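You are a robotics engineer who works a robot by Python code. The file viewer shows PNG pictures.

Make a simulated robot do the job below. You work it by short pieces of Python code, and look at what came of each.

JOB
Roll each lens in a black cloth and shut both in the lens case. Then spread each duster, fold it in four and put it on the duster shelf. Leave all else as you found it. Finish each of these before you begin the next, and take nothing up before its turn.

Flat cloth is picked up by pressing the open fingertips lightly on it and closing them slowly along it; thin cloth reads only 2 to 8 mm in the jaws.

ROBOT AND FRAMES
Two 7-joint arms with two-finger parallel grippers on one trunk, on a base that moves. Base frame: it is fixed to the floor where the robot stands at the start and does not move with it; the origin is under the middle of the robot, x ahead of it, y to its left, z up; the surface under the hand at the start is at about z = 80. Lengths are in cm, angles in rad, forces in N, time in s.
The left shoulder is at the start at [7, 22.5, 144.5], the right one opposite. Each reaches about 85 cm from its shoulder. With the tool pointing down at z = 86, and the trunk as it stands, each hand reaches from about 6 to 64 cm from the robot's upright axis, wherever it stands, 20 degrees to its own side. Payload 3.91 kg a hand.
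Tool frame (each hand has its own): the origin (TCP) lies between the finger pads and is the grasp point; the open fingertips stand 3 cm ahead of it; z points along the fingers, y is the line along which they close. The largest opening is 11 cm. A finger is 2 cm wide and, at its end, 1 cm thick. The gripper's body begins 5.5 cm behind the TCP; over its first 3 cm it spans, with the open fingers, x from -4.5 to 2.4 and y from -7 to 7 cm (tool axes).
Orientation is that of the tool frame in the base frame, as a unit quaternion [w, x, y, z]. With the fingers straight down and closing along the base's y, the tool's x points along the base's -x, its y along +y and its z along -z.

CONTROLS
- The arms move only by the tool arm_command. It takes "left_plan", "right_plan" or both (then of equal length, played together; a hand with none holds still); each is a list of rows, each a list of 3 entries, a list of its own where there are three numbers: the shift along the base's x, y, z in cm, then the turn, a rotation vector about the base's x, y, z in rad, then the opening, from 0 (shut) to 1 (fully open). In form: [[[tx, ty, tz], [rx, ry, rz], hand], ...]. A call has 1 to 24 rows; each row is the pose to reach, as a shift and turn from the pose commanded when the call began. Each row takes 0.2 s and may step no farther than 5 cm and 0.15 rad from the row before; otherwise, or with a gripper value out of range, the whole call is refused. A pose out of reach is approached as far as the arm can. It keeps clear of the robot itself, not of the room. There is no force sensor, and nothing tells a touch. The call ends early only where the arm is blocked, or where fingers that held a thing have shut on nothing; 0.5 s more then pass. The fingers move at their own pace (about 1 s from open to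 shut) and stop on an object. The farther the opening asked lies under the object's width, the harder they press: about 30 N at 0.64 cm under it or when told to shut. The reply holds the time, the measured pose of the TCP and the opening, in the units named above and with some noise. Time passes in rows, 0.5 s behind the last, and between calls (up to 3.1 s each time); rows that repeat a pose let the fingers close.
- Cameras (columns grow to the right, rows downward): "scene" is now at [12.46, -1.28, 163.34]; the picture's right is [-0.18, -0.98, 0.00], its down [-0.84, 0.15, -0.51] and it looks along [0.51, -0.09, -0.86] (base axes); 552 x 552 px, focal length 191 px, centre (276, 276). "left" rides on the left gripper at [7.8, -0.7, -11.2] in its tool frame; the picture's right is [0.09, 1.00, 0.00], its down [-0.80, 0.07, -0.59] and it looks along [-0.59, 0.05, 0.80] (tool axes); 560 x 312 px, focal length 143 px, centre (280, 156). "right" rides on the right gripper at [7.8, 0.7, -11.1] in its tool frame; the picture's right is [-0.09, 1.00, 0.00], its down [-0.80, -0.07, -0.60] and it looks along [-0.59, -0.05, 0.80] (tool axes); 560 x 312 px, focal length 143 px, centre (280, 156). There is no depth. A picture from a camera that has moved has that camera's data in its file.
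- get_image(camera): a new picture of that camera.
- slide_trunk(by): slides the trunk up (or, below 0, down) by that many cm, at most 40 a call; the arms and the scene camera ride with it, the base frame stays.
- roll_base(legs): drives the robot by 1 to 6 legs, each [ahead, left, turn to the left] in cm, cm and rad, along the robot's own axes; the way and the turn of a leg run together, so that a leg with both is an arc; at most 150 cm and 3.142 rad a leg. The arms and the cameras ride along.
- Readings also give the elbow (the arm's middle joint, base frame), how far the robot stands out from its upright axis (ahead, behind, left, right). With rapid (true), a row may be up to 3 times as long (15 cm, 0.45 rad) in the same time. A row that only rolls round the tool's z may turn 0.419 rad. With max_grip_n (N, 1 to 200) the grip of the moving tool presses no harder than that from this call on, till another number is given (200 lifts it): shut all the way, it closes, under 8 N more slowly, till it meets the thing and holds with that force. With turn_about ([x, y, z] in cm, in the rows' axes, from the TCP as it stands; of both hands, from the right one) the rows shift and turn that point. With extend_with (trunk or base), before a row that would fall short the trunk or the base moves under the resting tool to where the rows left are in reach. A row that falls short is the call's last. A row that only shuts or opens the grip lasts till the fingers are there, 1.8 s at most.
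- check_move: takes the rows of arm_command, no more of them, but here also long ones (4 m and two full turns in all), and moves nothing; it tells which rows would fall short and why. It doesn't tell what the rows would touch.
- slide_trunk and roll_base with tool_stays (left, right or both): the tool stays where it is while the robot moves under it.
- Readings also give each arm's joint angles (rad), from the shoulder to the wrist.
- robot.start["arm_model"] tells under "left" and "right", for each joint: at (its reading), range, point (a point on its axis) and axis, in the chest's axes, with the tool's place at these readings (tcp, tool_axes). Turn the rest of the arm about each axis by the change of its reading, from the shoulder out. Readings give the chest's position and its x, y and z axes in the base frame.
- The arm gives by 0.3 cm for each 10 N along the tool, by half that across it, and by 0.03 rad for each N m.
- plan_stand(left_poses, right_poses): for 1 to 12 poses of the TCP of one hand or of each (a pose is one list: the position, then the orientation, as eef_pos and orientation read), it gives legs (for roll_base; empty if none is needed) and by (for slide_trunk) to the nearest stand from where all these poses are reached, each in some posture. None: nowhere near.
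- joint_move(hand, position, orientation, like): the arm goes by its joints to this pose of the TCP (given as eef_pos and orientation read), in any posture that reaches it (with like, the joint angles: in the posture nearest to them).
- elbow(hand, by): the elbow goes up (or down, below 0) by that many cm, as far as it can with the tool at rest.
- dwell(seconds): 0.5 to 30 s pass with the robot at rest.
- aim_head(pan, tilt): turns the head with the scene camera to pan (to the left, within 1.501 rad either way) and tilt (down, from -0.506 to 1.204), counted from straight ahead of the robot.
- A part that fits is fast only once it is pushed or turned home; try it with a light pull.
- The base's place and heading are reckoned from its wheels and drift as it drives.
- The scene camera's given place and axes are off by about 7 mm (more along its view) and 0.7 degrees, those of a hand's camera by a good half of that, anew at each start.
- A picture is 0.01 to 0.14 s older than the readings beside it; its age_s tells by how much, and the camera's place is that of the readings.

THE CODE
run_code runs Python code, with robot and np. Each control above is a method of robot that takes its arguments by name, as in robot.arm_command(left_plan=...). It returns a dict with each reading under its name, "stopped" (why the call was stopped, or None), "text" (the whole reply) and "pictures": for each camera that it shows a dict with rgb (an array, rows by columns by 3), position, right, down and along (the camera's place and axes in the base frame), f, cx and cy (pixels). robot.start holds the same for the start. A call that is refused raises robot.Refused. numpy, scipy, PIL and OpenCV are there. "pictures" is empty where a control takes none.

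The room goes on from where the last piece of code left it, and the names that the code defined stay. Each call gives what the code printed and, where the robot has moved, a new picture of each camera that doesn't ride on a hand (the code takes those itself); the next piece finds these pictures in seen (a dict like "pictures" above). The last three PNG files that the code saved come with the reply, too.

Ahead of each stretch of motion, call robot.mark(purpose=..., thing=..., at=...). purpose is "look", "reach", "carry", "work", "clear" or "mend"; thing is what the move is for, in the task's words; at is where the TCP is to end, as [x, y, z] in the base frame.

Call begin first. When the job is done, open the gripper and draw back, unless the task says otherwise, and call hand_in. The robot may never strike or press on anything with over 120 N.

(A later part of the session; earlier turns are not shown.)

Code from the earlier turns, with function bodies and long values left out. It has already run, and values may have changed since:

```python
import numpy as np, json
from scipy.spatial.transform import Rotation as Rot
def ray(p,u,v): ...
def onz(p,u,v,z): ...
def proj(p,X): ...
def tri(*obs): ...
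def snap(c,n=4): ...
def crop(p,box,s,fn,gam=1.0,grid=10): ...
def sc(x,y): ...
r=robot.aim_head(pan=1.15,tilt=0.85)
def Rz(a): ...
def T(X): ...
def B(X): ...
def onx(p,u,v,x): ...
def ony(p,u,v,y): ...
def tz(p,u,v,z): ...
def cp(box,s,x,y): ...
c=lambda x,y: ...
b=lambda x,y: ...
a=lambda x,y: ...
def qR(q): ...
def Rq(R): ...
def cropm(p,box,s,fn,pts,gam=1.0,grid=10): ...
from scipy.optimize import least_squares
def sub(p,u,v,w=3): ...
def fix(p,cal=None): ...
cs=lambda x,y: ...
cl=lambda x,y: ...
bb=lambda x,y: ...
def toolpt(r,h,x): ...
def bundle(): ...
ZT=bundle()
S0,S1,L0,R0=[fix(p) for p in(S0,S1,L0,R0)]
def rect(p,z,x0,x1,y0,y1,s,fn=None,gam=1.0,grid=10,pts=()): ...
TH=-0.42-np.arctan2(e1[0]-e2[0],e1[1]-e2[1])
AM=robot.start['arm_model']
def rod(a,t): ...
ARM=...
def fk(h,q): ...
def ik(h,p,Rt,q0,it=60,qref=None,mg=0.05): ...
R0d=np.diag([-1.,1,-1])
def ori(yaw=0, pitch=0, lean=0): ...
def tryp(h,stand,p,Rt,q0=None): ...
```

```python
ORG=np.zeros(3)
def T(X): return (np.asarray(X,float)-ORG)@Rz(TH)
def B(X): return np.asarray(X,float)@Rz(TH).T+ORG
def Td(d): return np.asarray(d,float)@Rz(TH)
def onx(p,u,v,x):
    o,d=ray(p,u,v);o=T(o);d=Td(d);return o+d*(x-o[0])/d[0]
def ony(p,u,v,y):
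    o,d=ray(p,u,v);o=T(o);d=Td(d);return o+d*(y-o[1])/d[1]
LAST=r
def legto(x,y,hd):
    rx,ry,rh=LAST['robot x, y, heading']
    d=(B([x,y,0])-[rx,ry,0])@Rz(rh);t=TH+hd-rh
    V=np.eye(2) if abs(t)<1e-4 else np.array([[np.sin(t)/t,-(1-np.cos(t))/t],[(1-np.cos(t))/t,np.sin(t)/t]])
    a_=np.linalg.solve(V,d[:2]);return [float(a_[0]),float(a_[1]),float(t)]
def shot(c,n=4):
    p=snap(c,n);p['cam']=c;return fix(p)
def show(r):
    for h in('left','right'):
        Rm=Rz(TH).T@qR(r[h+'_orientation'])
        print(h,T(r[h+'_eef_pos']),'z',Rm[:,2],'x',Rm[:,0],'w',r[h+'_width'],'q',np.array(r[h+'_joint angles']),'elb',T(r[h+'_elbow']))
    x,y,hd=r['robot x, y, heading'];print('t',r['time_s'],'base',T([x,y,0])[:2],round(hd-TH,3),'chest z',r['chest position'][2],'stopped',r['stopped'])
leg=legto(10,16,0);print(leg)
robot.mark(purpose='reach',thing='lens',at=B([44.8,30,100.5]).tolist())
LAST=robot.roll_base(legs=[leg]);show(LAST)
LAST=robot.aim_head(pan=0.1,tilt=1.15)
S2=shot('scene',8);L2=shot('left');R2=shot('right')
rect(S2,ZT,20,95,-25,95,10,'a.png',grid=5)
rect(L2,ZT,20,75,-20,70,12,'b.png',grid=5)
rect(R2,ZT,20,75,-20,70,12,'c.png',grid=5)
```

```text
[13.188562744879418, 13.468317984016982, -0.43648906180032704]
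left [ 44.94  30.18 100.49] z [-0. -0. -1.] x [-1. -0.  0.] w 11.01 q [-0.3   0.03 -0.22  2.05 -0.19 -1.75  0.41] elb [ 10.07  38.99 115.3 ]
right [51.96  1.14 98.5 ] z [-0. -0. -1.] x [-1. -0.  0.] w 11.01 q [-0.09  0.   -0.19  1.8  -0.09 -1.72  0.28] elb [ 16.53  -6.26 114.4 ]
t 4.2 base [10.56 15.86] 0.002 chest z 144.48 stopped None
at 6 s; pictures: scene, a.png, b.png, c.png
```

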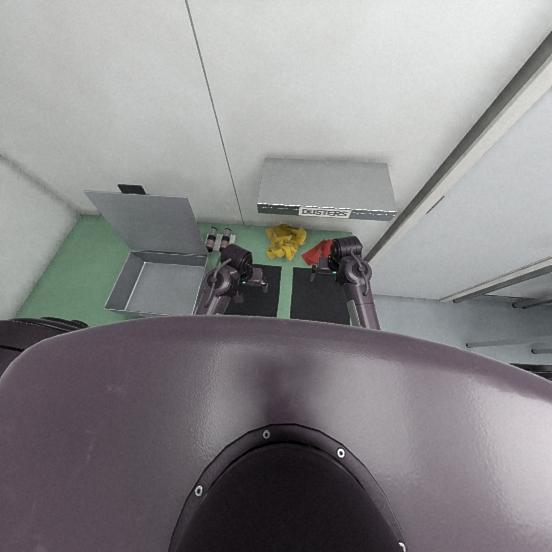

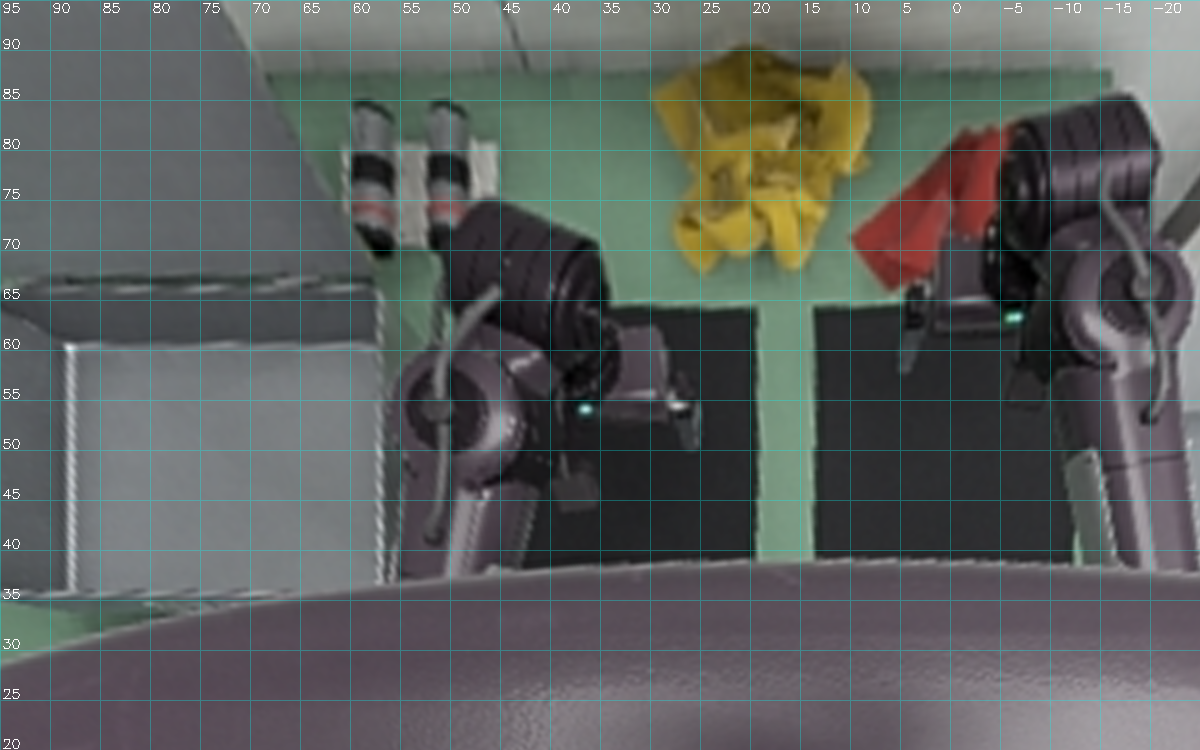

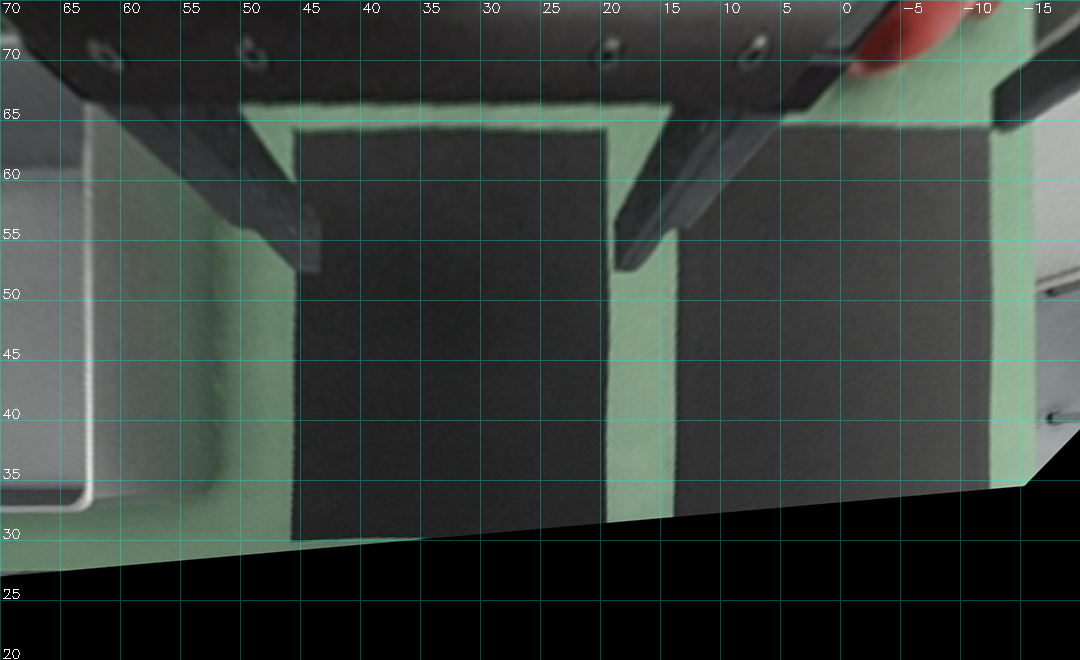

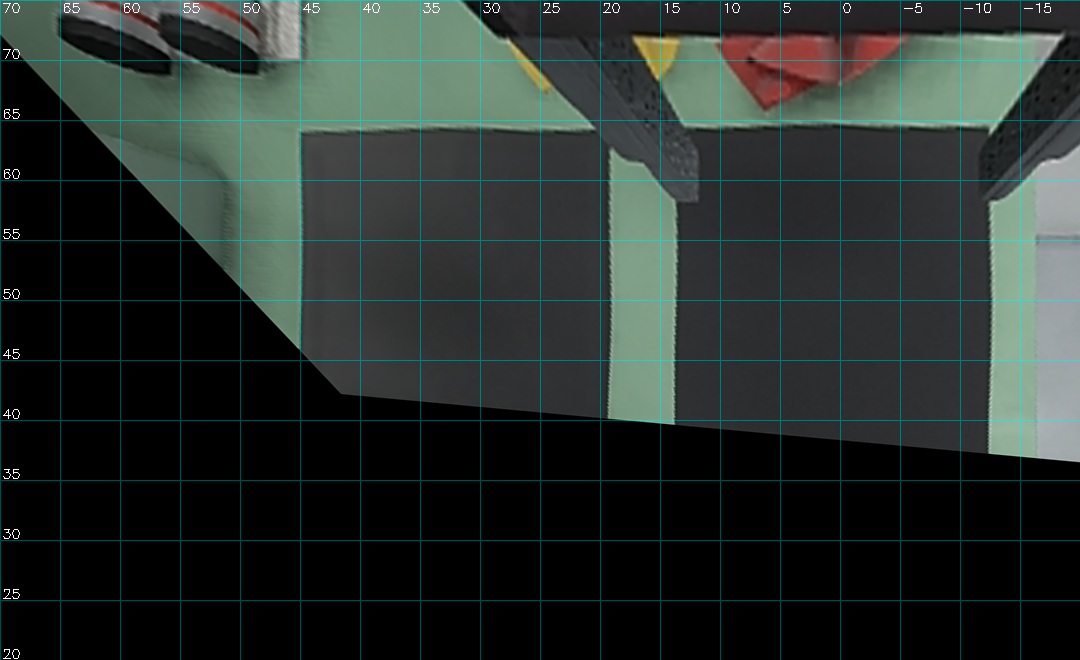

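```python
print(T(S2['position'])-[10.56,15.86,0],S0['position'],S1['position'])
crop(R2,(430,110,560,200),9,'a.png',gam=0.8)
crop(S2,(195,218,245,262),20,'b.png',grid=5)
rect(S2,82.3,60,92,38,66,30,'c.png',grid=2)
```

```text
[ 10.95   0.97 163.29] [ 12.24  -0.96 164.09] [  8.38   7.38 165.43]
at 6 s; pictures: a.png, b.png, c.png
```

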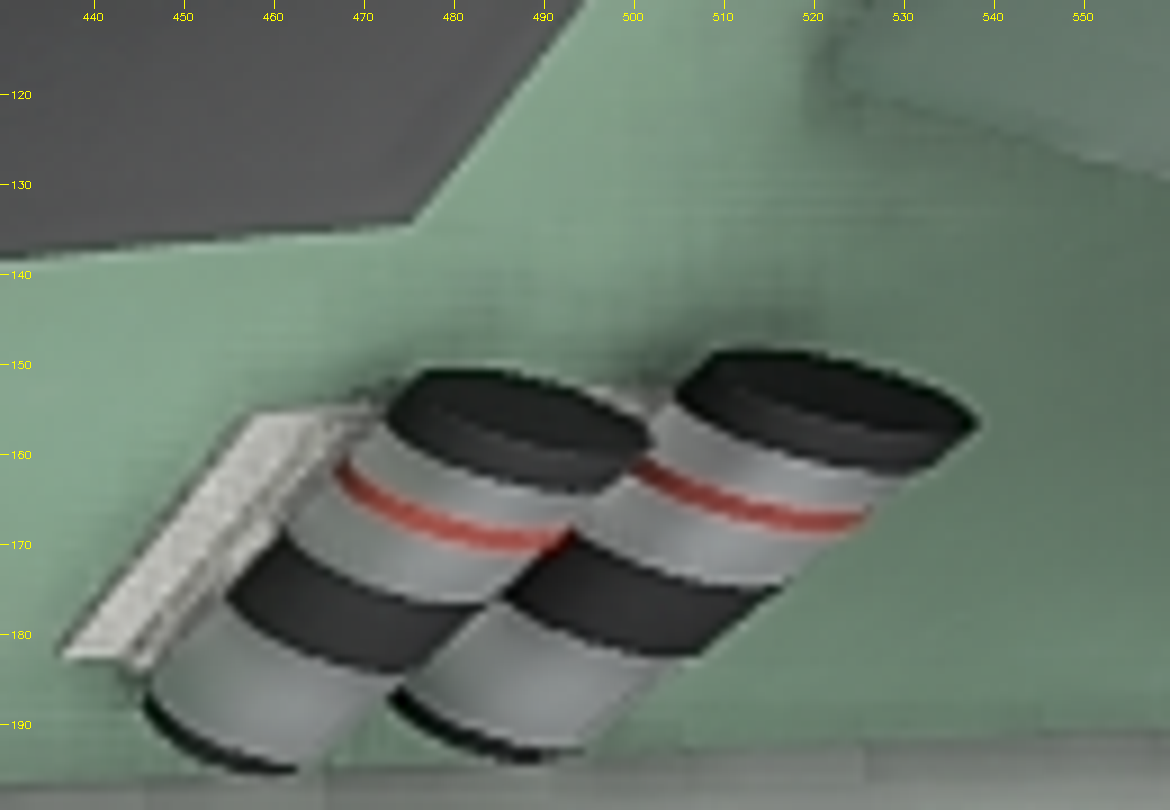

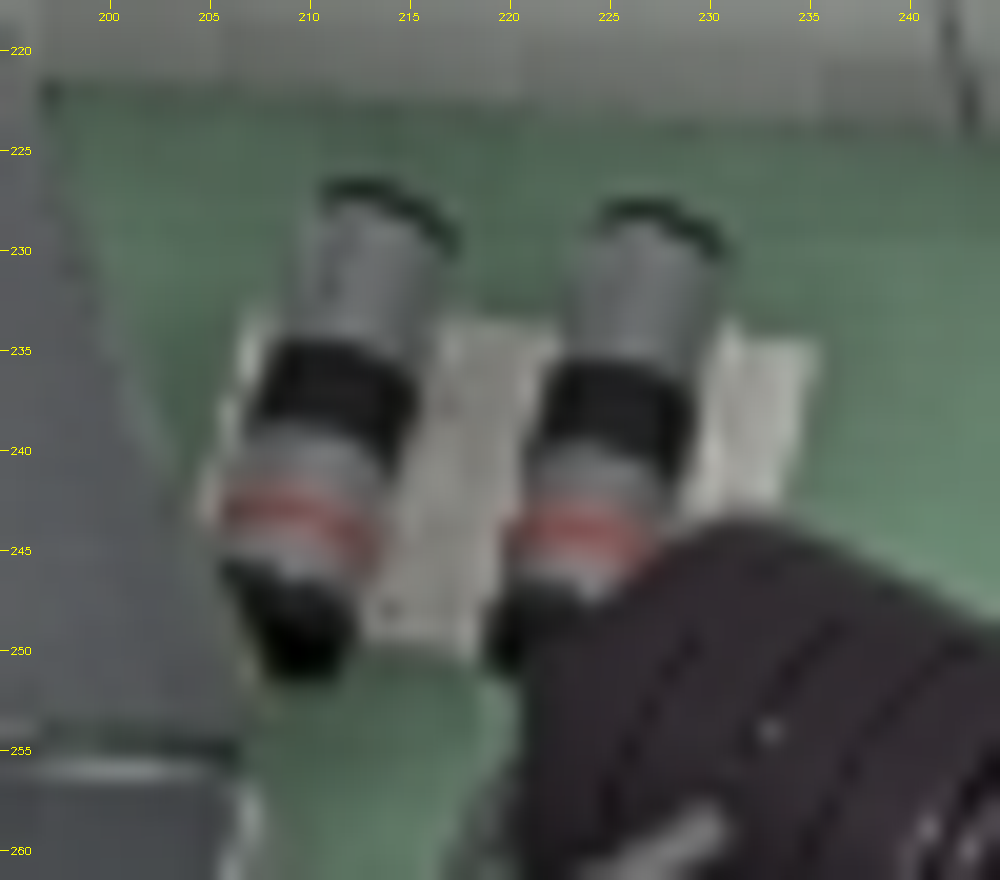

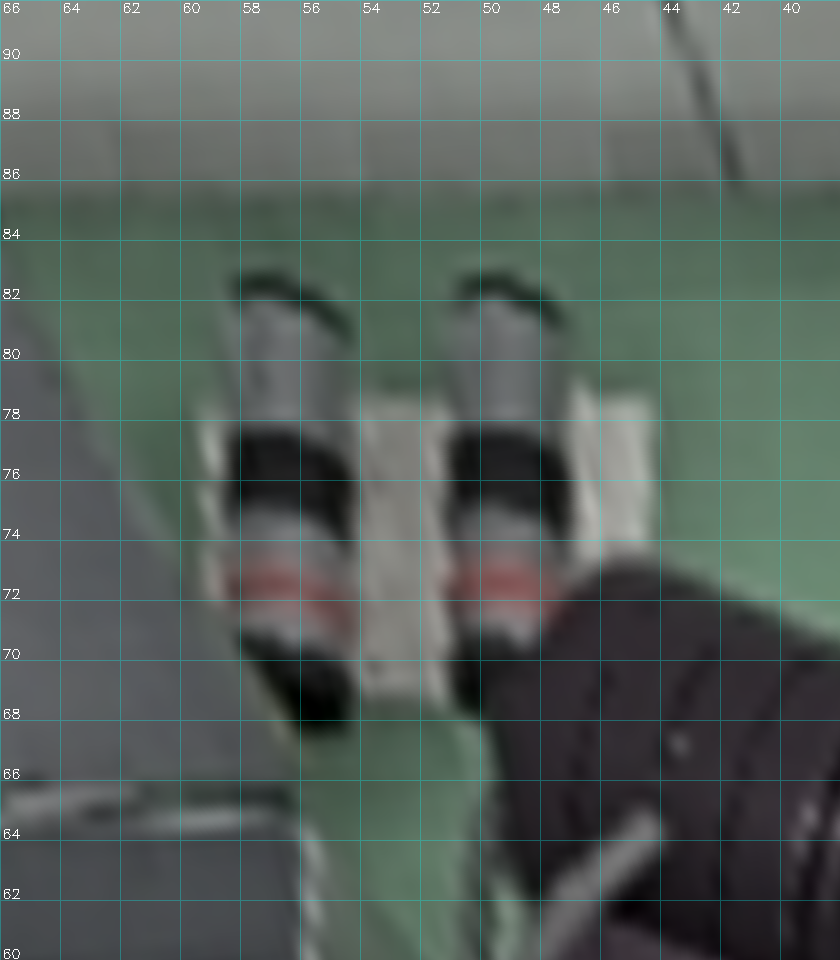

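```python
robot.mark(purpose='look',thing='black cloths',at=B([44.9,30.2,100.5]).tolist())
LAST=robot.aim_head(pan=0.1,tilt=0.58)
S3=shot('scene',8)
print(T(S3['position']))
def circ(c,r,ax='x',n=40):
    t=np.linspace(0,2*np.pi,n,endpoint=False)
    if ax=='x': return B(np.stack([np.full(n,c[0]),c[1]+r*np.cos(t),c[2]+r*np.sin(t)],1))
    return B(np.stack([c[0]+r*np.cos(t),np.full(n,c[1]),c[2]+r*np.sin(t)],1))
rr=lambda x,y:cp((430,110),9,x,y)
for z in(81.6,82,82.4,82.8):
    print(z,tz(R2,*rr(534,410),z),tz(R2,*rr(845,390),z),'|',tz(S1,*cp((405,305),20,352,570),z),tz(S0,*cp((190,210),14,503,548),z),tz(S0,*cp((190,210),14,338,512),z))
rect(S3,ZT,20,95,-25,95,10,'a.png',grid=5)
```

```text
[ 24.4   17.13 167.72]
81.6 [68.61 48.89 81.6 ] [68.54 56.18 81.6 ] | [69.44 49.27 81.6 ] [69.49 49.45 81.6 ] [69.61 56.6  81.6 ]
82 [68.27 48.21 82.  ] [68.19 55.41 82.  ] | [69.13 49.09 82.  ] [69.21 49.23 82.  ] [69.32 56.35 82.  ]
82.4 [67.92 47.54 82.4 ] [67.85 54.63 82.4 ] | [68.82 48.9  82.4 ] [68.93 49.01 82.4 ] [69.04 56.1  82.4 ]
82.8 [67.58 46.87 82.8 ] [67.5  53.85 82.8 ] | [68.51 48.71 82.8 ] [68.65 48.79 82.8 ] [68.76 55.84 82.8 ]
at 7 s; pictures: scene, a.png
```

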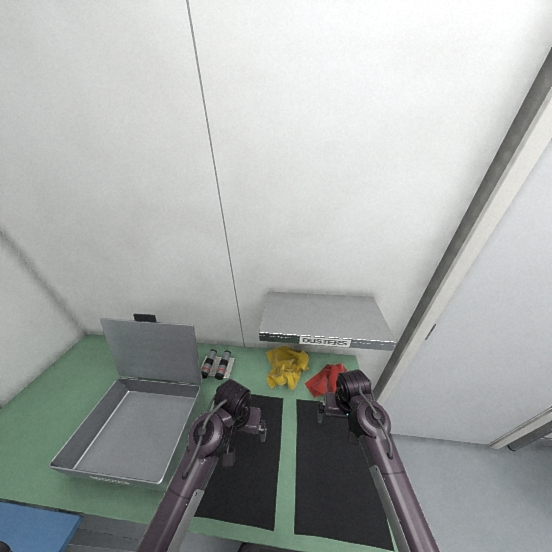

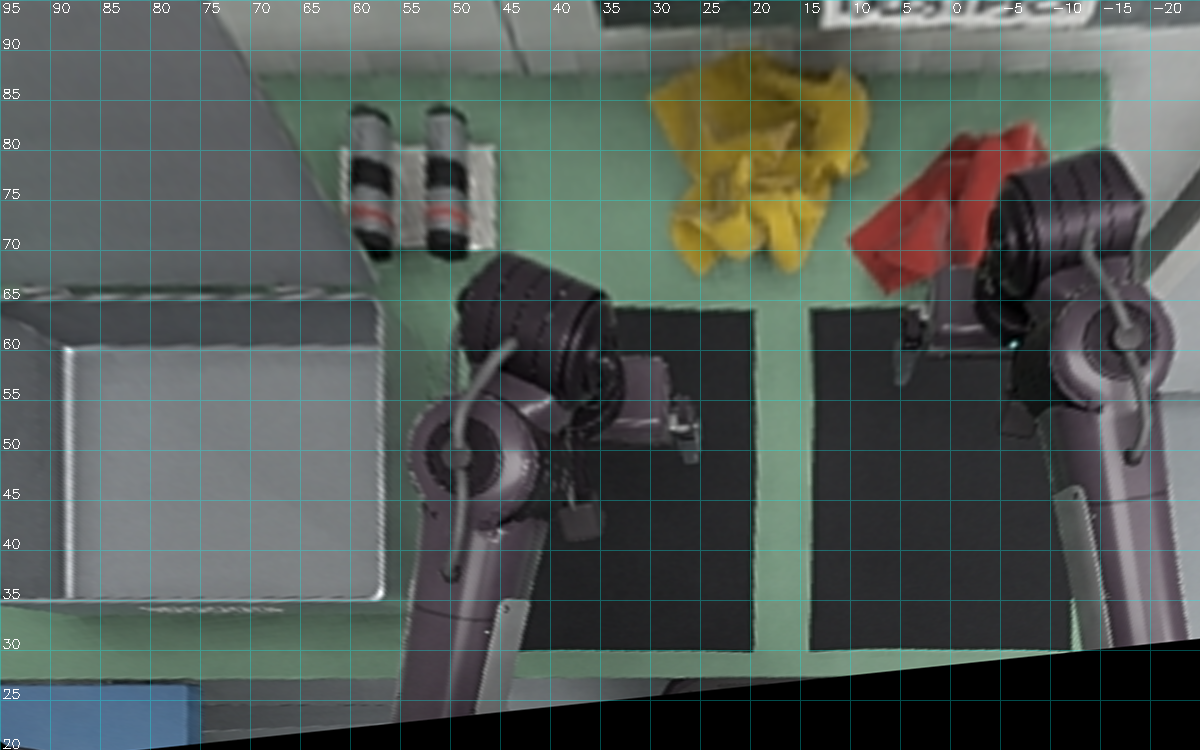

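```python
from scipy.interpolate import PchipInterpolator
from scipy.spatial.transform import Slerp
CMD={}
def sync(r,hands=('left','right')):
    for h in hands:
        o=CMD[h][2] if h in CMD else 11.0
        CMD[h]=[T(r[h+'_eef_pos']),Rz(TH).T@qR(r[h+'_orientation']),o]
def meas(h,r=None):
    r=r or LAST
    return T(r[h+'_eef_pos']),Rz(TH).T@qR(r[h+'_orientation']),r[h+'_width']
def ang(A,Bm): return np.linalg.norm(Rot.from_matrix(Bm@A.T).as_rotvec())
def plan(W,v=18,w=0.62,vo=9,ease=True,dur=None):
    # W: {hand:[(pos,R,open cm),...]} in the table frame; None keeps the value
    F={}
    for h,wps in W.items():
        cur=list(CMD[h]);L=[cur]
        for p in wps:
            p=list(p)+[None]*(3-len(p))
            cur=[np.array(p[0],float) if p[0] is not None else cur[0],p[1] if p[1] is not None else cur[1],p[2] if p[2] is not None else cur[2]];L.append(cur)
        F[h]=L
    n=len(next(iter(F.values())))-1
    vv=np.broadcast_to(v,(n,))
    d=[max(max(np.linalg.norm(L[i+1][0]-L[i][0])/vv[i],ang(L[i][1],L[i+1][1])/w,abs(L[i+1][2]-L[i][2])/vo) for L in F.values()) for i in range(n)]
    d=np.maximum(d,0.2)
    if dur is not None: d=np.array([a if b is None else b for a,b in zip(d,dur)])
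    t=np.r_[0,np.cumsum(d)]
    for extra in range(40):
        N=int(np.ceil(t[-1]/0.2-1e-6))+(2 if ease else 0)+extra
        wt=np.ones(N)
        if ease and N>=4: wt[0]=wt[-1]=0.35;wt[1]=wt[-2]=0.8
        s=np.minimum(np.cumsum(wt)/wt.sum()*t[-1],t[-1])
        out={};ok=True
        for h,L in F.items():
            P=PchipInterpolator(t,np.array([x[0] for x in L]))(s)
            Rm=Slerp(t,Rot.from_matrix([x[1] for x in L]))(s).as_matrix()
            O=np.interp(s,t,[x[2] for x in L])
            out[h]=list(zip(P,Rm,O));pr=L[0]
            for x in out[h]:
                if np.linalg.norm(x[0]-pr[0])>4.9 or ang(pr[1],x[1])>0.147: ok=False
                pr=x
        if ok: return out
def rows(h,seq):
    p0,R0_,_=CMD[h];Rt=Rz(TH)
    return [[(Rt@(p-p0)).tolist(),(Rt@Rot.from_matrix(Rm@R0_.T).as_rotvec()).tolist(),float(np.clip(o/11,0,1))] for p,Rm,o in seq]
def check(out):
    N=len(next(iter(out.values())));idx=np.unique(np.linspace(0,N-1,min(N,24)).round().astype(int))
    r=robot.check_move(**{h+'_plan':rows(h,[s[i] for i in idx]) for h,s in out.items()});return r['text']
def play(out,quiet=False,**kw):
    global LAST
    N=len(next(iter(out.values())));k=int(np.ceil(N/24));cuts=np.linspace(0,N,k+1).round().astype(int)
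    for i0,i1 in zip(cuts[:-1],cuts[1:]):
        LAST=robot.arm_command(**{h+'_plan':rows(h,s[i0:i1]) for h,s in out.items()},**kw)
        for h,s in out.items(): CMD[h]=list(s[i1-1])
        err=max(np.linalg.norm(meas(h)[0]-CMD[h][0]) for h in out)
        if LAST['stopped'] or err>1.2:
            print('!!',LAST['text']);sync(LAST,list(out));return False
    if not quiet:
        for h in out:
            p,Rm,wd=meas(h);print(h,p,'err',p-CMD[h][0],'aerr %.3f'%ang(Rm,CMD[h][1]),'w',wd,'q',np.array(LAST[h+'_joint angles']),'elb',T(LAST[h+'_elbow']))
        print('t',LAST['time_s'],'chest',LAST['chest position'][2],'rows',N)
    return True
def go(L=None,R=None,v=18,w=0.62,vo=9,ease=True,dur=None,quiet=False,**kw):
    W={h:x for h,x in(('left',L),('right',R)) if x}
    return play(plan(W,v,w,vo,ease,dur),quiet,**kw)
def mark(purpose,thing,at): robot.mark(purpose=purpose,thing=thing,at=[float(x) for x in B(at)])
def joints(h,r=None):
    r=r or LAST
    P=fk(h,np.array(r[h+'_joint angles']))[2]
    return T(P@np.array(r['chest axes'])+r['chest position'])
mark('reach','lens',[75,49,84])
LAST=robot.slide_trunk(by=-12);sync(LAST);show(LAST)
Rl1=ori(0,8,5);zl=Rl1[:,2]
G1=np.array([75.5,49.3,81.55])-2.35*zl
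pl=plan({'left':[((60,38,92),ori(0,6,3),8.5),((70,44,92),None,7),(G1-6.5*zl,Rl1,6.0)]})
print(check(pl))
```

```text
left [44.85 30.07 88.55] z [-0. -0. -1.] x [-1. -0.  0.] w 11.01 q [-0.3   0.03 -0.22  2.05 -0.19 -1.75  0.41] elb [ 10.11  38.9  103.3 ]
right [51.91  1.1  86.56] z [-0. -0. -1.] x [-1. -0.  0.] w 11.01 q [-0.09  0.   -0.18  1.8  -0.1  -1.72  0.28] elb [ 16.63  -6.22 102.4 ]
t 9.2 base [10.56 15.86] 0.002 chest z 132.49 stopped None
left hand would fall short: row 3, 4, 5, 6, 7, 8, 9, 10, 11, 12 (row 3: the arm would meet the robot's body; short by 2.2 cm and 0.017 rad; another posture of the arm reaches the last pose; with extend_with the robot looks for a place from which the rows are in reach)
at 9 s; pictures: scene
```

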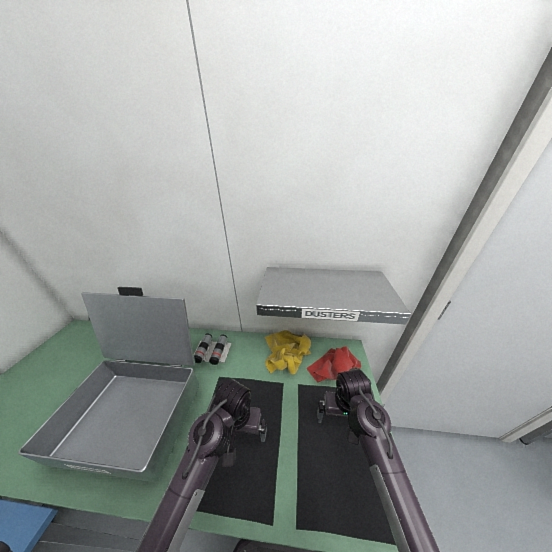

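```python
H1=G1-6.5*zl
for wps in([((58,31,91),ori(0,6,0),8.5),((70,41,92),None,7),(H1,Rl1,6.0)],
           [((56,30,89),ori(0,8,-5),8.5),((69,41,92),ori(0,8,0),7),(H1,Rl1,6.0)],
           [((58,36,91),ori(0,8,-8),8.5),((70,44,92),ori(0,8,0),7),(H1,Rl1,6.0)],
           [((58,36,91),ori(0,8,10),8.5),((70,44,92),ori(0,8,10),7),(H1,Rl1,6.0)],
           [((58,36,91),ori(0,8,0),8.5),((70,44,92),ori(0,8,0),7),(H1,Rl1,6.0)],
           ):
    pl=plan({'left':wps});print(check(pl))
```

```text
every row is in reach
every row is in reach
left hand would fall short: row 3, 4, 5, 6, 7, 8, 9, 10, 11, 12 (row 3: the arm would meet the robot's body; short by 2.3 cm and 0.035 rad; another posture of the arm reaches the last pose; with extend_with the robot looks for a place from which the rows are in reach)
every row is in reach
every row is in reach
at 9 s; pictures: scene
```

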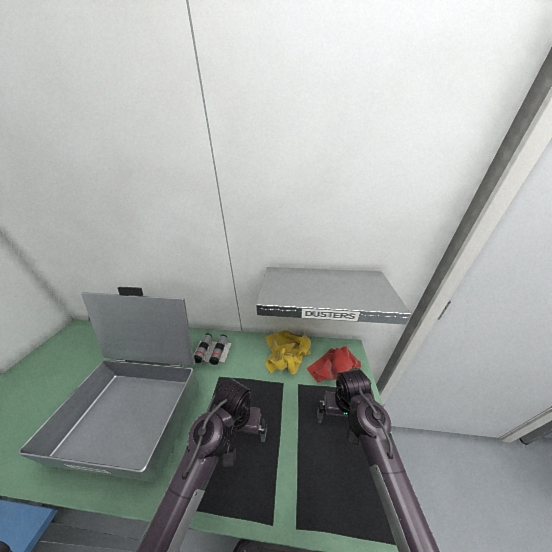

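```python
Rl1=ori(0,7,9);zl=Rl1[:,2]
G1=np.array([75.5,49.3,81.55])-2.4*zl;H1=G1-5.0*zl
pl=plan({'left':[((58,33,91),ori(0,7,6),8.5),((70,42,91.5),Rl1,7),(H1,Rl1,6.0)]})
t=check(pl);print(t)
if 'every' in t:
    play(pl);print(joints('left'))
    L3=shot('left');S4=shot('scene')
    crop(L3,(130,0,430,200),4,'a.png',gam=0.8,grid=20)
    crop(S4,(120,270,300,450),6,'b.png',gam=0.8,grid=20)
```

```text
every row is in reach
left [74.58 48.22 88.82] err [-0.02  0.06  0.02] aerr 0.007 w 6.11 q [ 0.64  0.2  -0.05  0.94 -0.29 -1.43  0.22] elb [ 36.14  44.17 110.  ]
t 12.7 chest 132.51 rows 13
[[ 17.23  31.52 132.51]
 [ 17.2   38.52 132.5 ]
 [ 22.42  40.27 125.38]
 [ 36.22  44.29 109.94]
 [ 64.6   46.89 107.97]
 [ 71.93  45.35 107.57]
 [ 72.63  46.19 102.18]]
at 13 s; pictures: scene, a.png, b.png
```

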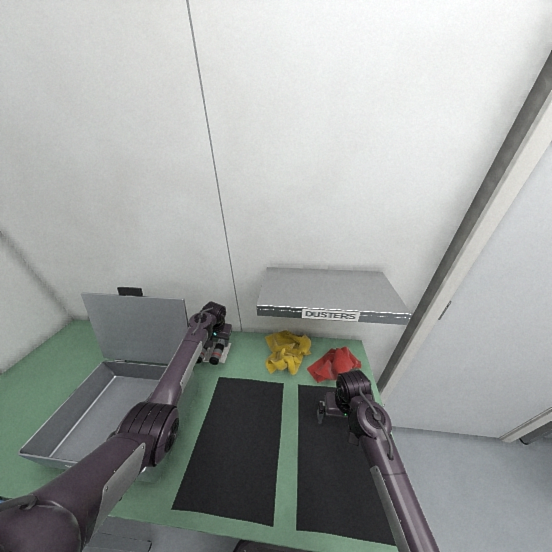

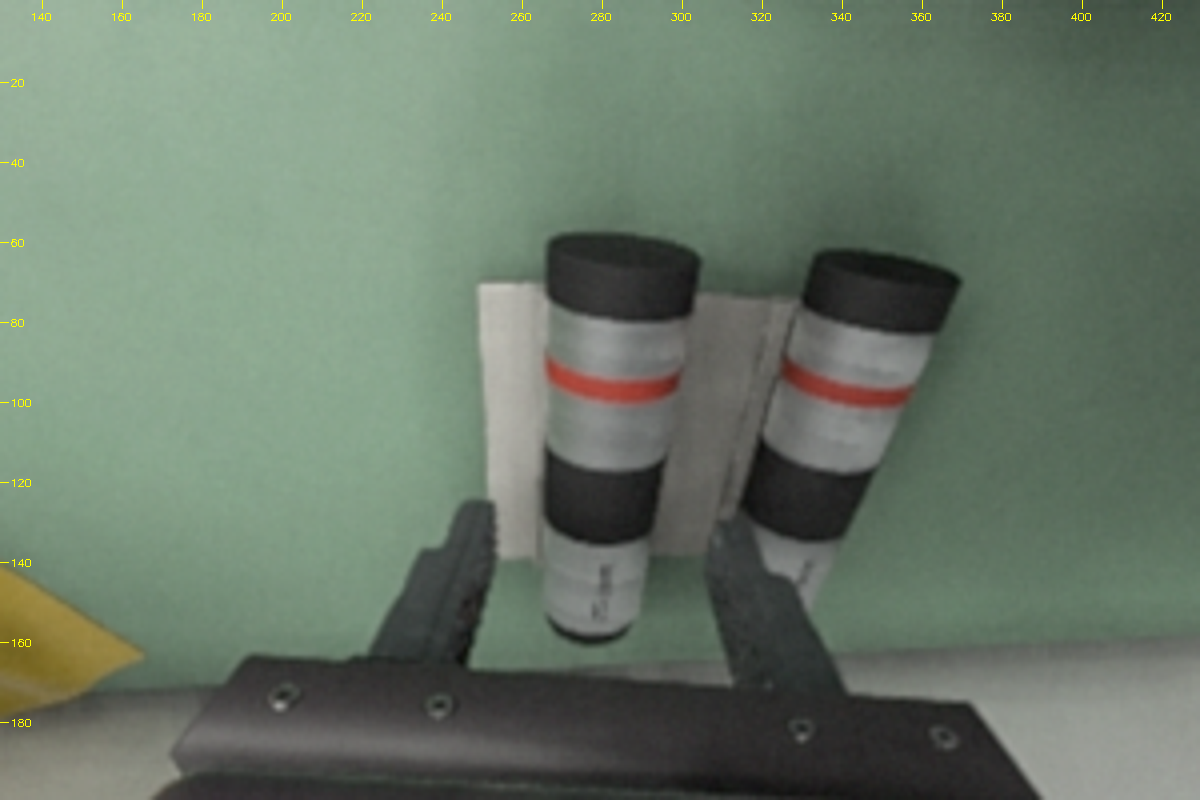

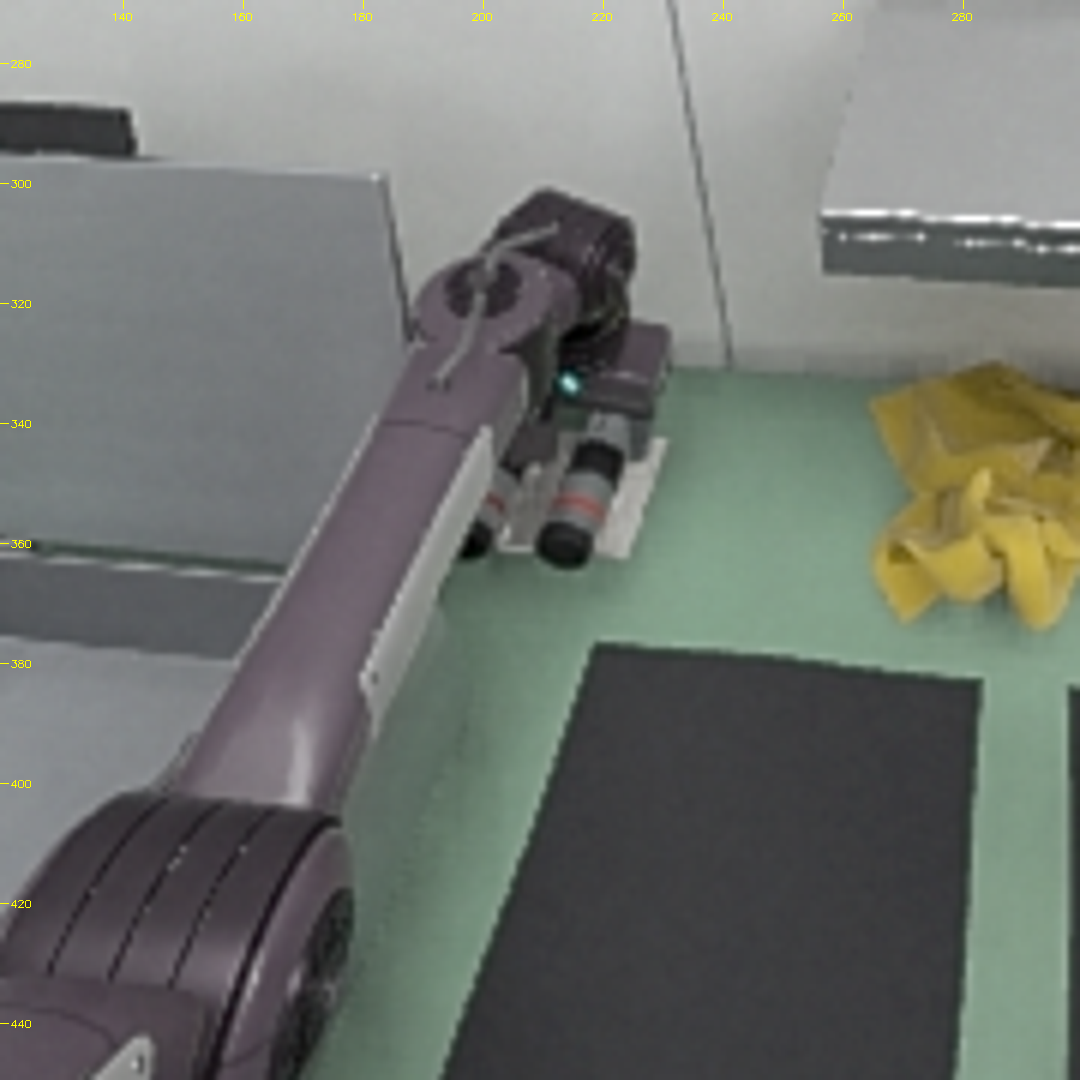

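```python
l3=lambda x,y:cp((130,0),4,x,y)
def raydist(p,uv,y,z):
    o,d=ray(p,*uv);o=T(o);d=Td(d);n=np.cross(d,[1,0,0]);n/=np.linalg.norm(n);return abs((np.array([0,y,z])-o)@n)
for nm,E,E2,y0 in(('l1',[l3(546,290),l3(546,480),l3(546,600),l3(698,290),l3(665,470),l3(644,590)],[rr(335,460),rr(230,590),rr(150,700)],49.3),('l2',[l3(806,285),l3(764,445),l3(954,300),l3(880,470)],[rr(870,510),rr(782,590),rr(700,657)],56.6)):
    f=lambda x:[raydist(L3,e,x[0],x[1])-x[2] for e in E]+[0.5*(raydist(R2,e,x[0],x[1])-x[2]) for e in E2]
    s=least_squares(f,[y0,81.6,1.85]);print(nm,s.x,s.fun)
print('plate',tz(L3,*l3(479,284),79.8),tz(L3,*l3(498,557),79.8),tri((L3,*l3(479,284)),(R2,*rr(256,415)),(S4,*cp((120,270),6,628,556)))[0].__class__,T(tri((L3,*l3(479,284)),(R2,*rr(256,415)),(S4,*cp((120,270),6,628,556)))[0]))
pts=[]
for y in(49.3,56.6):
    for x in(69.3,81.8): pts+=list(proj(L3,circ((x,y,81.6),1.85)))
cropm(L3,(230,45,380,175),8,'a.png',pts,gam=0.8)
print('lid corner',T(tri((S4,*cp((120,270),6,386,176)),(S0,*b(795,136)),(S1,*a(1090,523)))[0]))
```

```text
l1 [49.4  81.39  2.06] [ 0.13 -0.   -0.13 -0.02 -0.01  0.03  0.1   0.03 -0.12]
l2 [57.73 80.59  2.16] [ 0.1  -0.1  -0.08  0.08 -0.04  0.02  0.02]
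plate [69.99 45.35 79.8 ] [80.11 45.55 79.8 ] <class 'numpy.ndarray'> [70.26 45.4  79.3 ]
lid corner [ 67.24  50.91 117.5 ]
at 13 s; pictures: a.png
```

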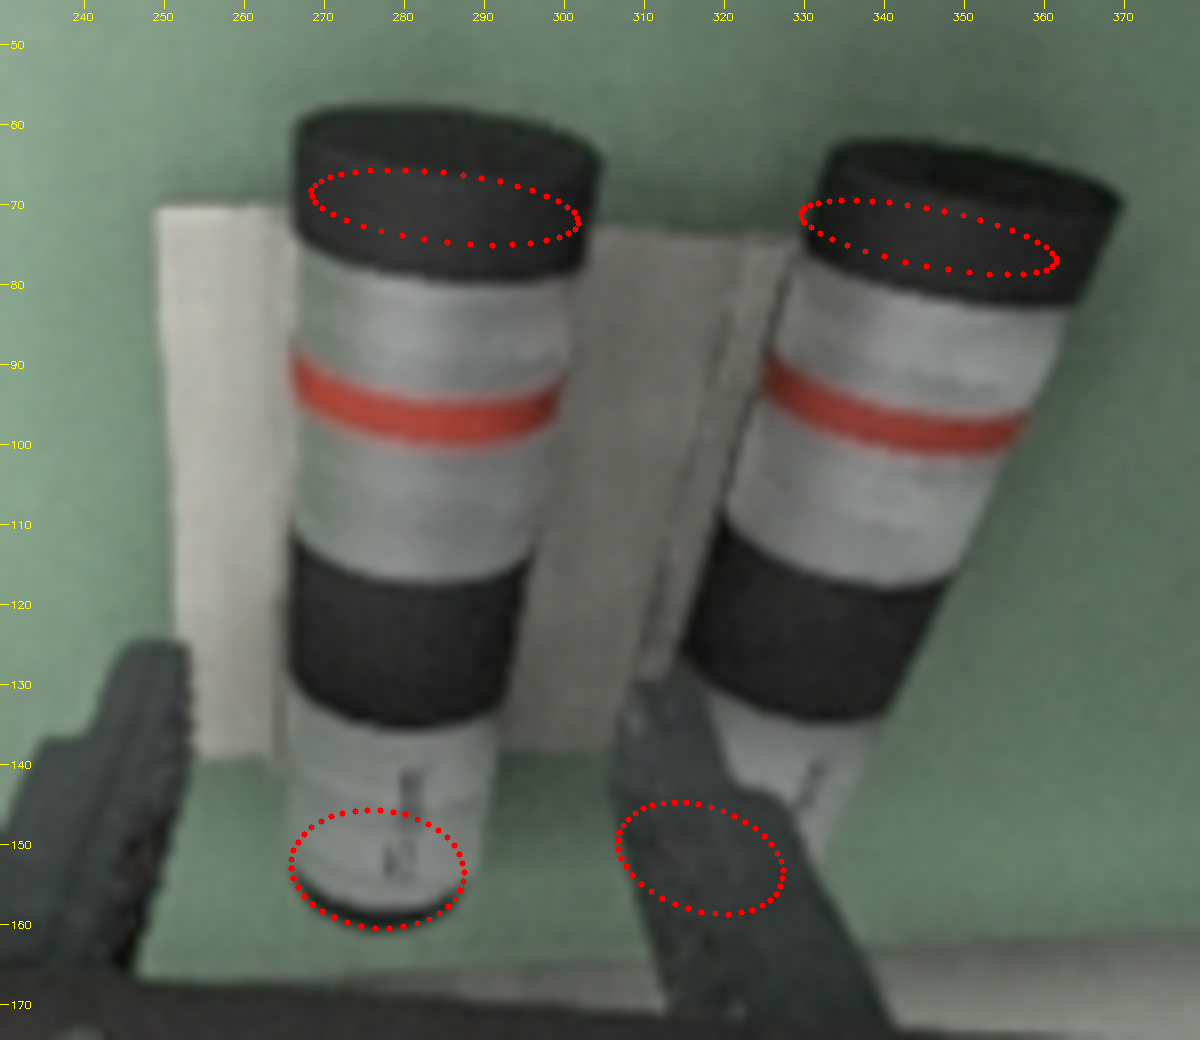

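```python
Rl1=ori(0,7,14);zl=Rl1[:,2]
C1=np.array([75.1,49.35,81.6]);G1=C1-2.5*zl
mark('reach','lens',G1)
pl=plan({'left':[(G1-2.5*zl,Rl1,5.7),(G1,None,5.6)]},v=7);print(check(pl))
play(pl);print(joints('left')[4])
go(L=[(None,None,0)],dur=[0.2],ease=False,max_grip_n=15)
L4=shot('left');crop(L4,(130,0,430,200),4,'a.png',gam=0.8,grid=20)
```

```text
every row is in reach
left [74.87 48.65 84.39] err [ 0.07 -0.1   0.38] aerr 0.006 w 5.5 q [ 0.7   0.21 -0.22  0.73 -0.2  -1.27  0.24] elb [ 37.35  44.41 111.2 ]
t 14.5 chest 132.52 rows 6
[ 65.15  45.51 104.59]
left [74.91 48.69 84.29] err [ 0.12 -0.06  0.28] aerr 0.004 w 4.38 q [ 0.7   0.21 -0.23  0.73 -0.2  -1.27  0.24] elb [ 37.35  44.41 111.2 ]
t 19.7 chest 132.52 rows 1
at 20 s; pictures: scene, a.png
```

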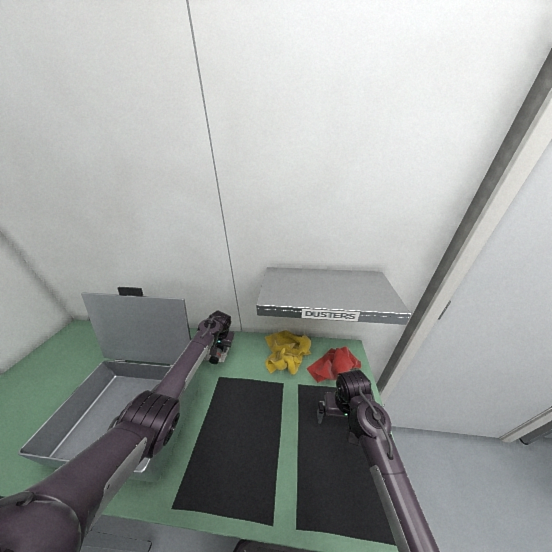

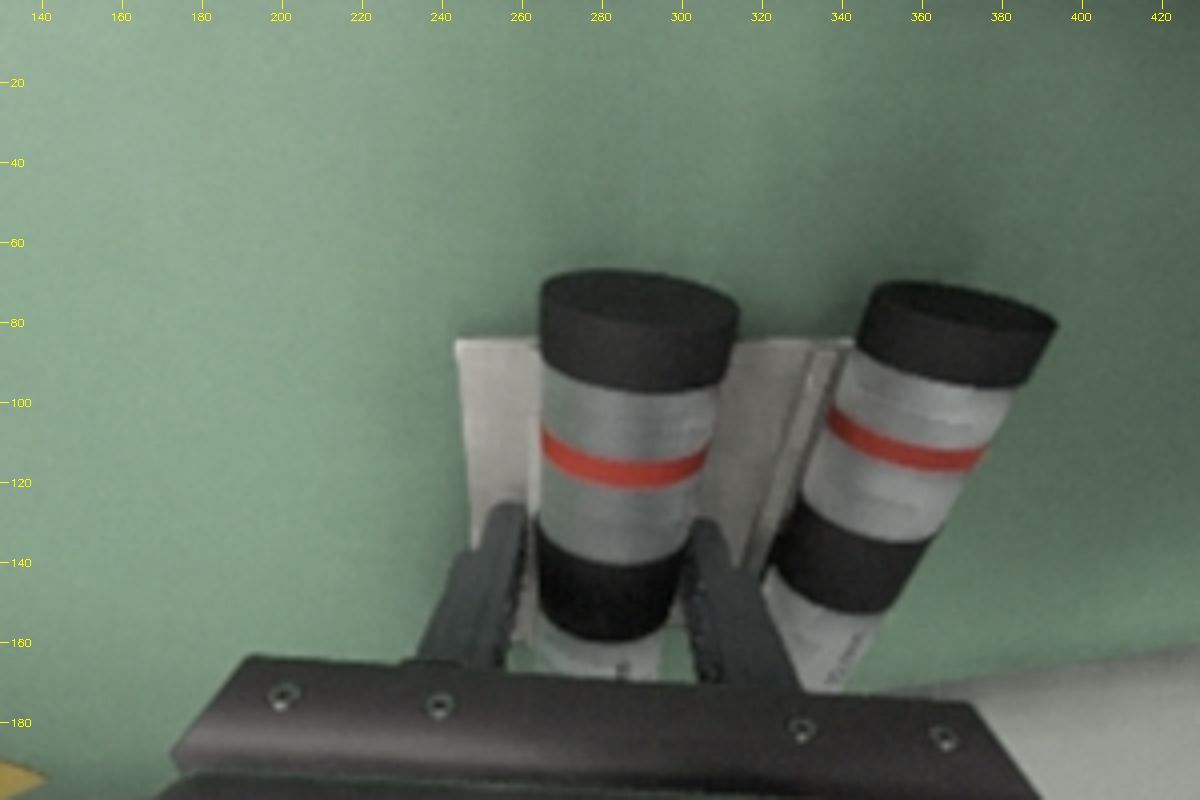

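```python
crop(L4,(230,60,400,175),7,'a.png',gam=0.8)
for nm,E,E4,E2,y0 in(('l1',[l3(546,290),l3(546,480),l3(698,290),l3(665,470)],[l3(540,320),l3(540,540),l3(736,330),l3(690,545)],[rr(230,590)],49.3),('l2',[l3(806,285),l3(764,445),l3(954,300),l3(880,470)],[l3(861,320),l3(793,520),l3(1045,345),l3(930,555)],[rr(782,590),rr(700,657)],56.6)):
    f=lambda x:[raydist(L3,e,x[0],x[1])-x[2] for e in E]+[raydist(L4,e,x[0],x[1])-x[2] for e in E4]
    s=least_squares(f,[y0,81.6,1.85]);print(nm,s.x,s.fun)
for obs in([(L3,*l3(479,284)),(L4,*l3(456,340))],[(L3,*l3(479,284)),(L4,*l3(456,340)),(S4,*cp((120,270),6,628,556))],[(L3,*l3(479,284)),(L4,*l3(456,340)),(R2,*rr(256,415))],[(L3,145/4+130,656/4),(L4,47/4+130,778/4)]):
    X,e=tri(*obs);print(T(X),e)
print(LAST['text'])
```

```text
l1 [48.92 83.64  1.8 ] [ 0.09 -0.03  0.01  0.02  0.01 -0.06 -0.06  0.03]
l2 [55.7  83.77  1.77] [ 0.11 -0.06 -0.04  0.09  0.05 -0.1  -0.11  0.06]
[68.64 45.52 85.19] [array([ 0.7, -0.4]), array([-0.9,  0.6])]
[70.17 45.49 79.78] [array([1.3, 1.7]), array([-2.5, -2. ]), array([-0.2, -0. ])]
[70.36 45.51 79.11] [array([1.6, 1.9]), array([-2.3, -2.2]), array([0.2, 0. ])]
[85.44 30.04 79.58] [array([0.2, 0.1]), array([-0.3, -0. ])]
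time_s: 19.7
left_eef_pos: [88.51, 12.19, 84.29]
left_orientation: [0.085, 0.222, 0.966, 0.104]
left_width: 4.38
left_joint angles: [0.696, 0.213, -0.225, 0.726, -0.201, -1.269, 0.239]
left_elbow: [52.7, 24.3, 111.2]
right_eef_pos: [47.42, -21.08, 86.53]
right_orientation: [-0.001, 0.216, 0.976, 0.0]
right_width: 11.01
right_joint angles: [-0.087, 0.003, -0.185, 1.801, -0.099, -1.714, 0.283]
right_elbow: [12.3, -12.7, 102.5]
left joints allow a turn about the tool's z of: [4.189, -4.189]
trunk travel left (down, up): [-82.0, 12.0]
robot x, y, heading: [16.3, 9.87, -0.437]
stands out: [69.0, 26.0, 37.0, 28.0]
chest position: [16.25, 9.96, 132.52]
chest axes: [[0.9065, -0.4222, -0.0028], [0.4222, 0.9065, -0.0002], [0.0026, -0.001, 1.0]]
head pan, tilt: [0.101, 0.579]
at 20 s; pictures: a.png
```

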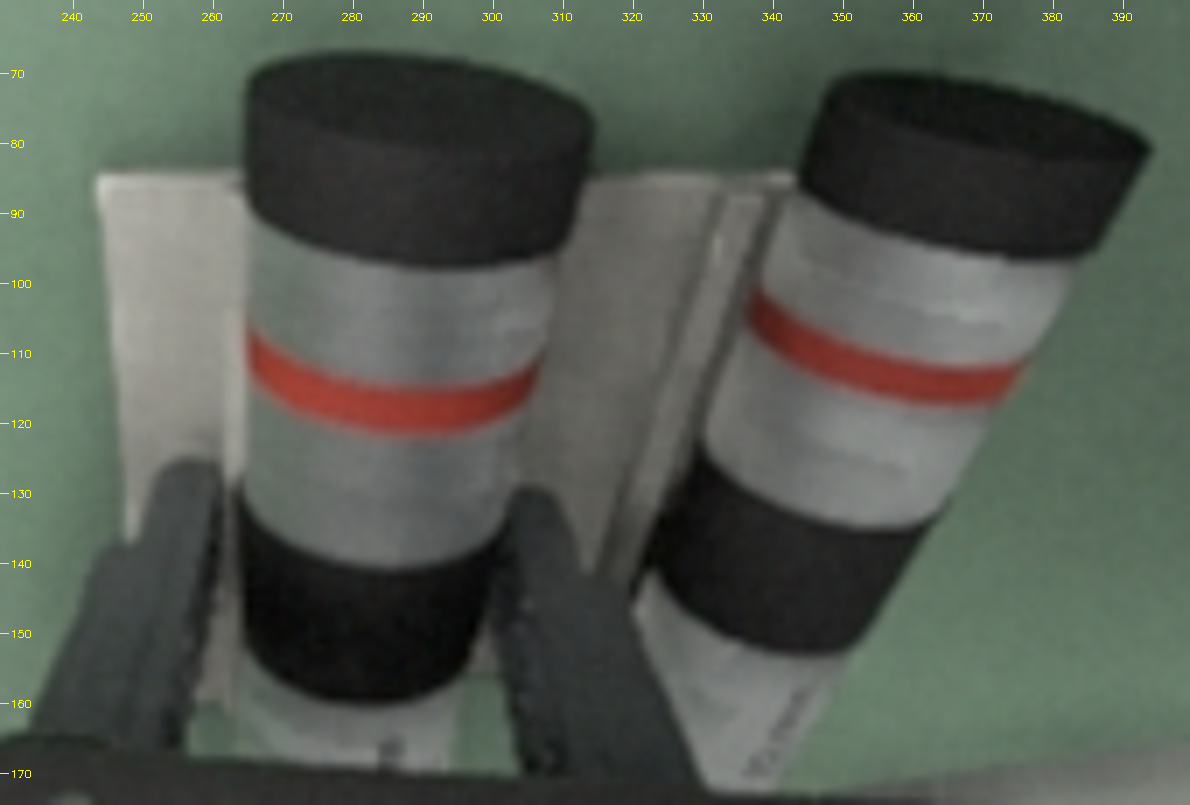

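```python
Rl1=ori(0,7,10.5);zl=Rl1[:,2]
tip=np.array([75.2,49.5,81.45])
mark('reach','lens',tip-3*zl)
go(L=[(tip-3*zl,Rl1,0)],dur=[0.4],ease=False)
print(joints('left')[4])
L5=shot('left');crop(L5,(230,60,400,175),7,'a.png',gam=0.8)
```

```text
left [74.81 48.95 84.54] err [-0.02 -0.    0.16] aerr 0.002 w 4.13 q [ 0.68  0.21 -0.14  0.75 -0.25 -1.28  0.22] elb [ 37.    44.47 110.9 ]
t 22.4 chest 132.52 rows 2
[ 64.98  46.85 104.78]
at 22 s; pictures: scene, a.png
```

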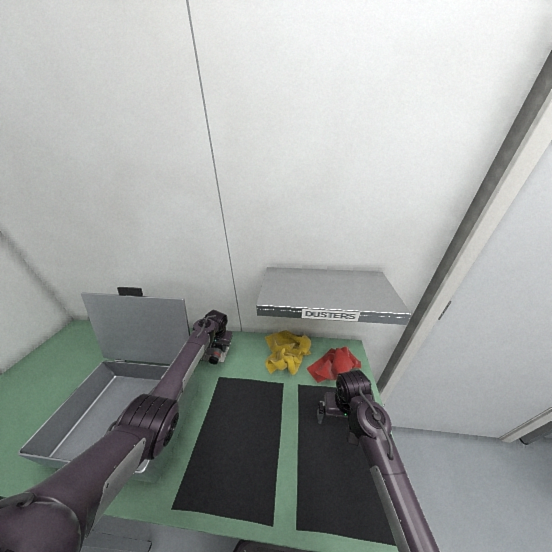

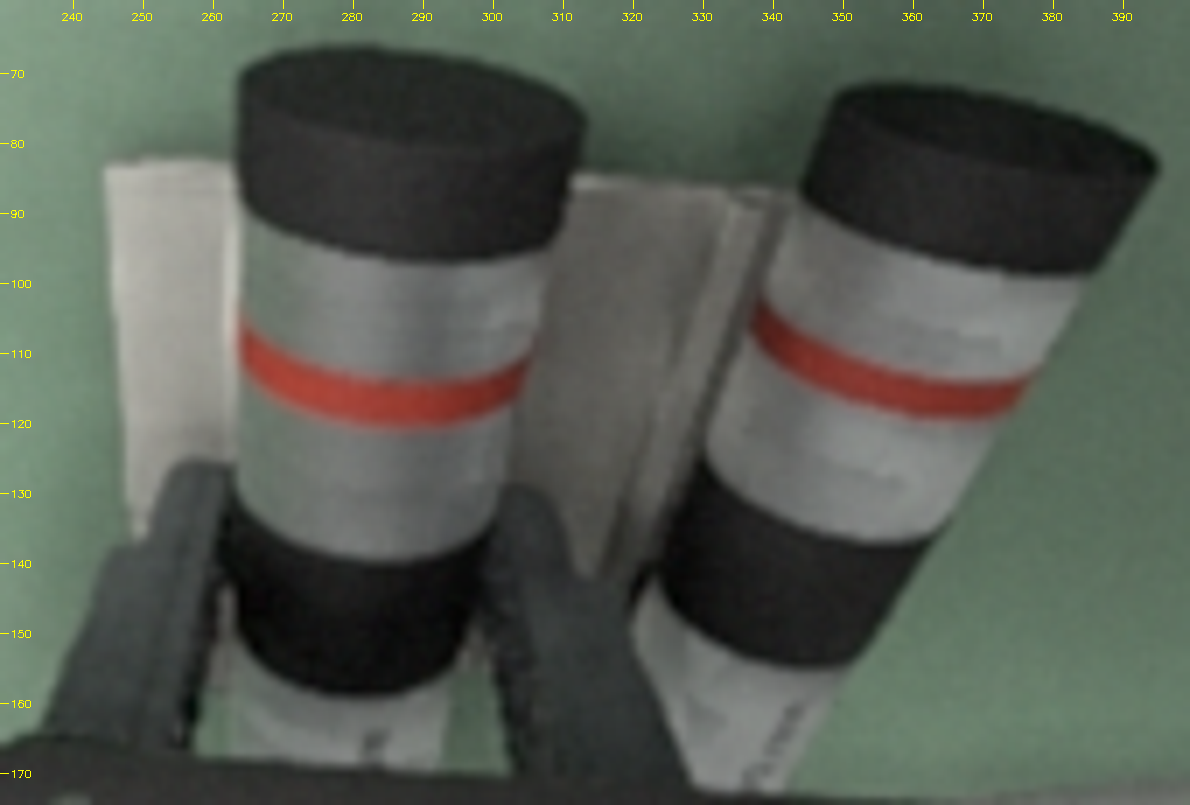

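```python
l5=lambda x,y:cp((230,60),7,x,y)
E=[l5(238,260),l5(237,450),l5(546,290),l5(504,490)]
for Rr in(2.0,2.05,2.1):
    s=least_squares(lambda x:[raydist(L5,e,x[0],x[1])-Rr for e in E],[49.4,82]);print(Rr,s.x,s.fun)
RG=meas('left')[1].copy()
mark('carry','lens',[41.8,32.4,84.5])
p=CMD['left'][0]
go(L=[(p+[-0.3,-0.8,3.5],None,0)],v=7)
L6=shot('left');crop(L6,(230,60,400,175),7,'a.png',gam=0.8)
```

```text
2.0 [49.44 82.27] [-0.    0.   -0.02  0.02]
2.05 [49.52 81.95] [-0.    0.   -0.02  0.02]
2.1 [49.6  81.64] [-0.    0.   -0.02  0.02]
left [74.52 48.21 87.9 ] err [-0.01  0.05  0.02] aerr 0.005 w 4.1 q [ 0.64  0.21 -0.1   0.92 -0.28 -1.4   0.24] elb [ 36.1   44.49 110.1 ]
t 23.9 chest 132.51 rows 5
at 24 s; pictures: scene, a.png
```

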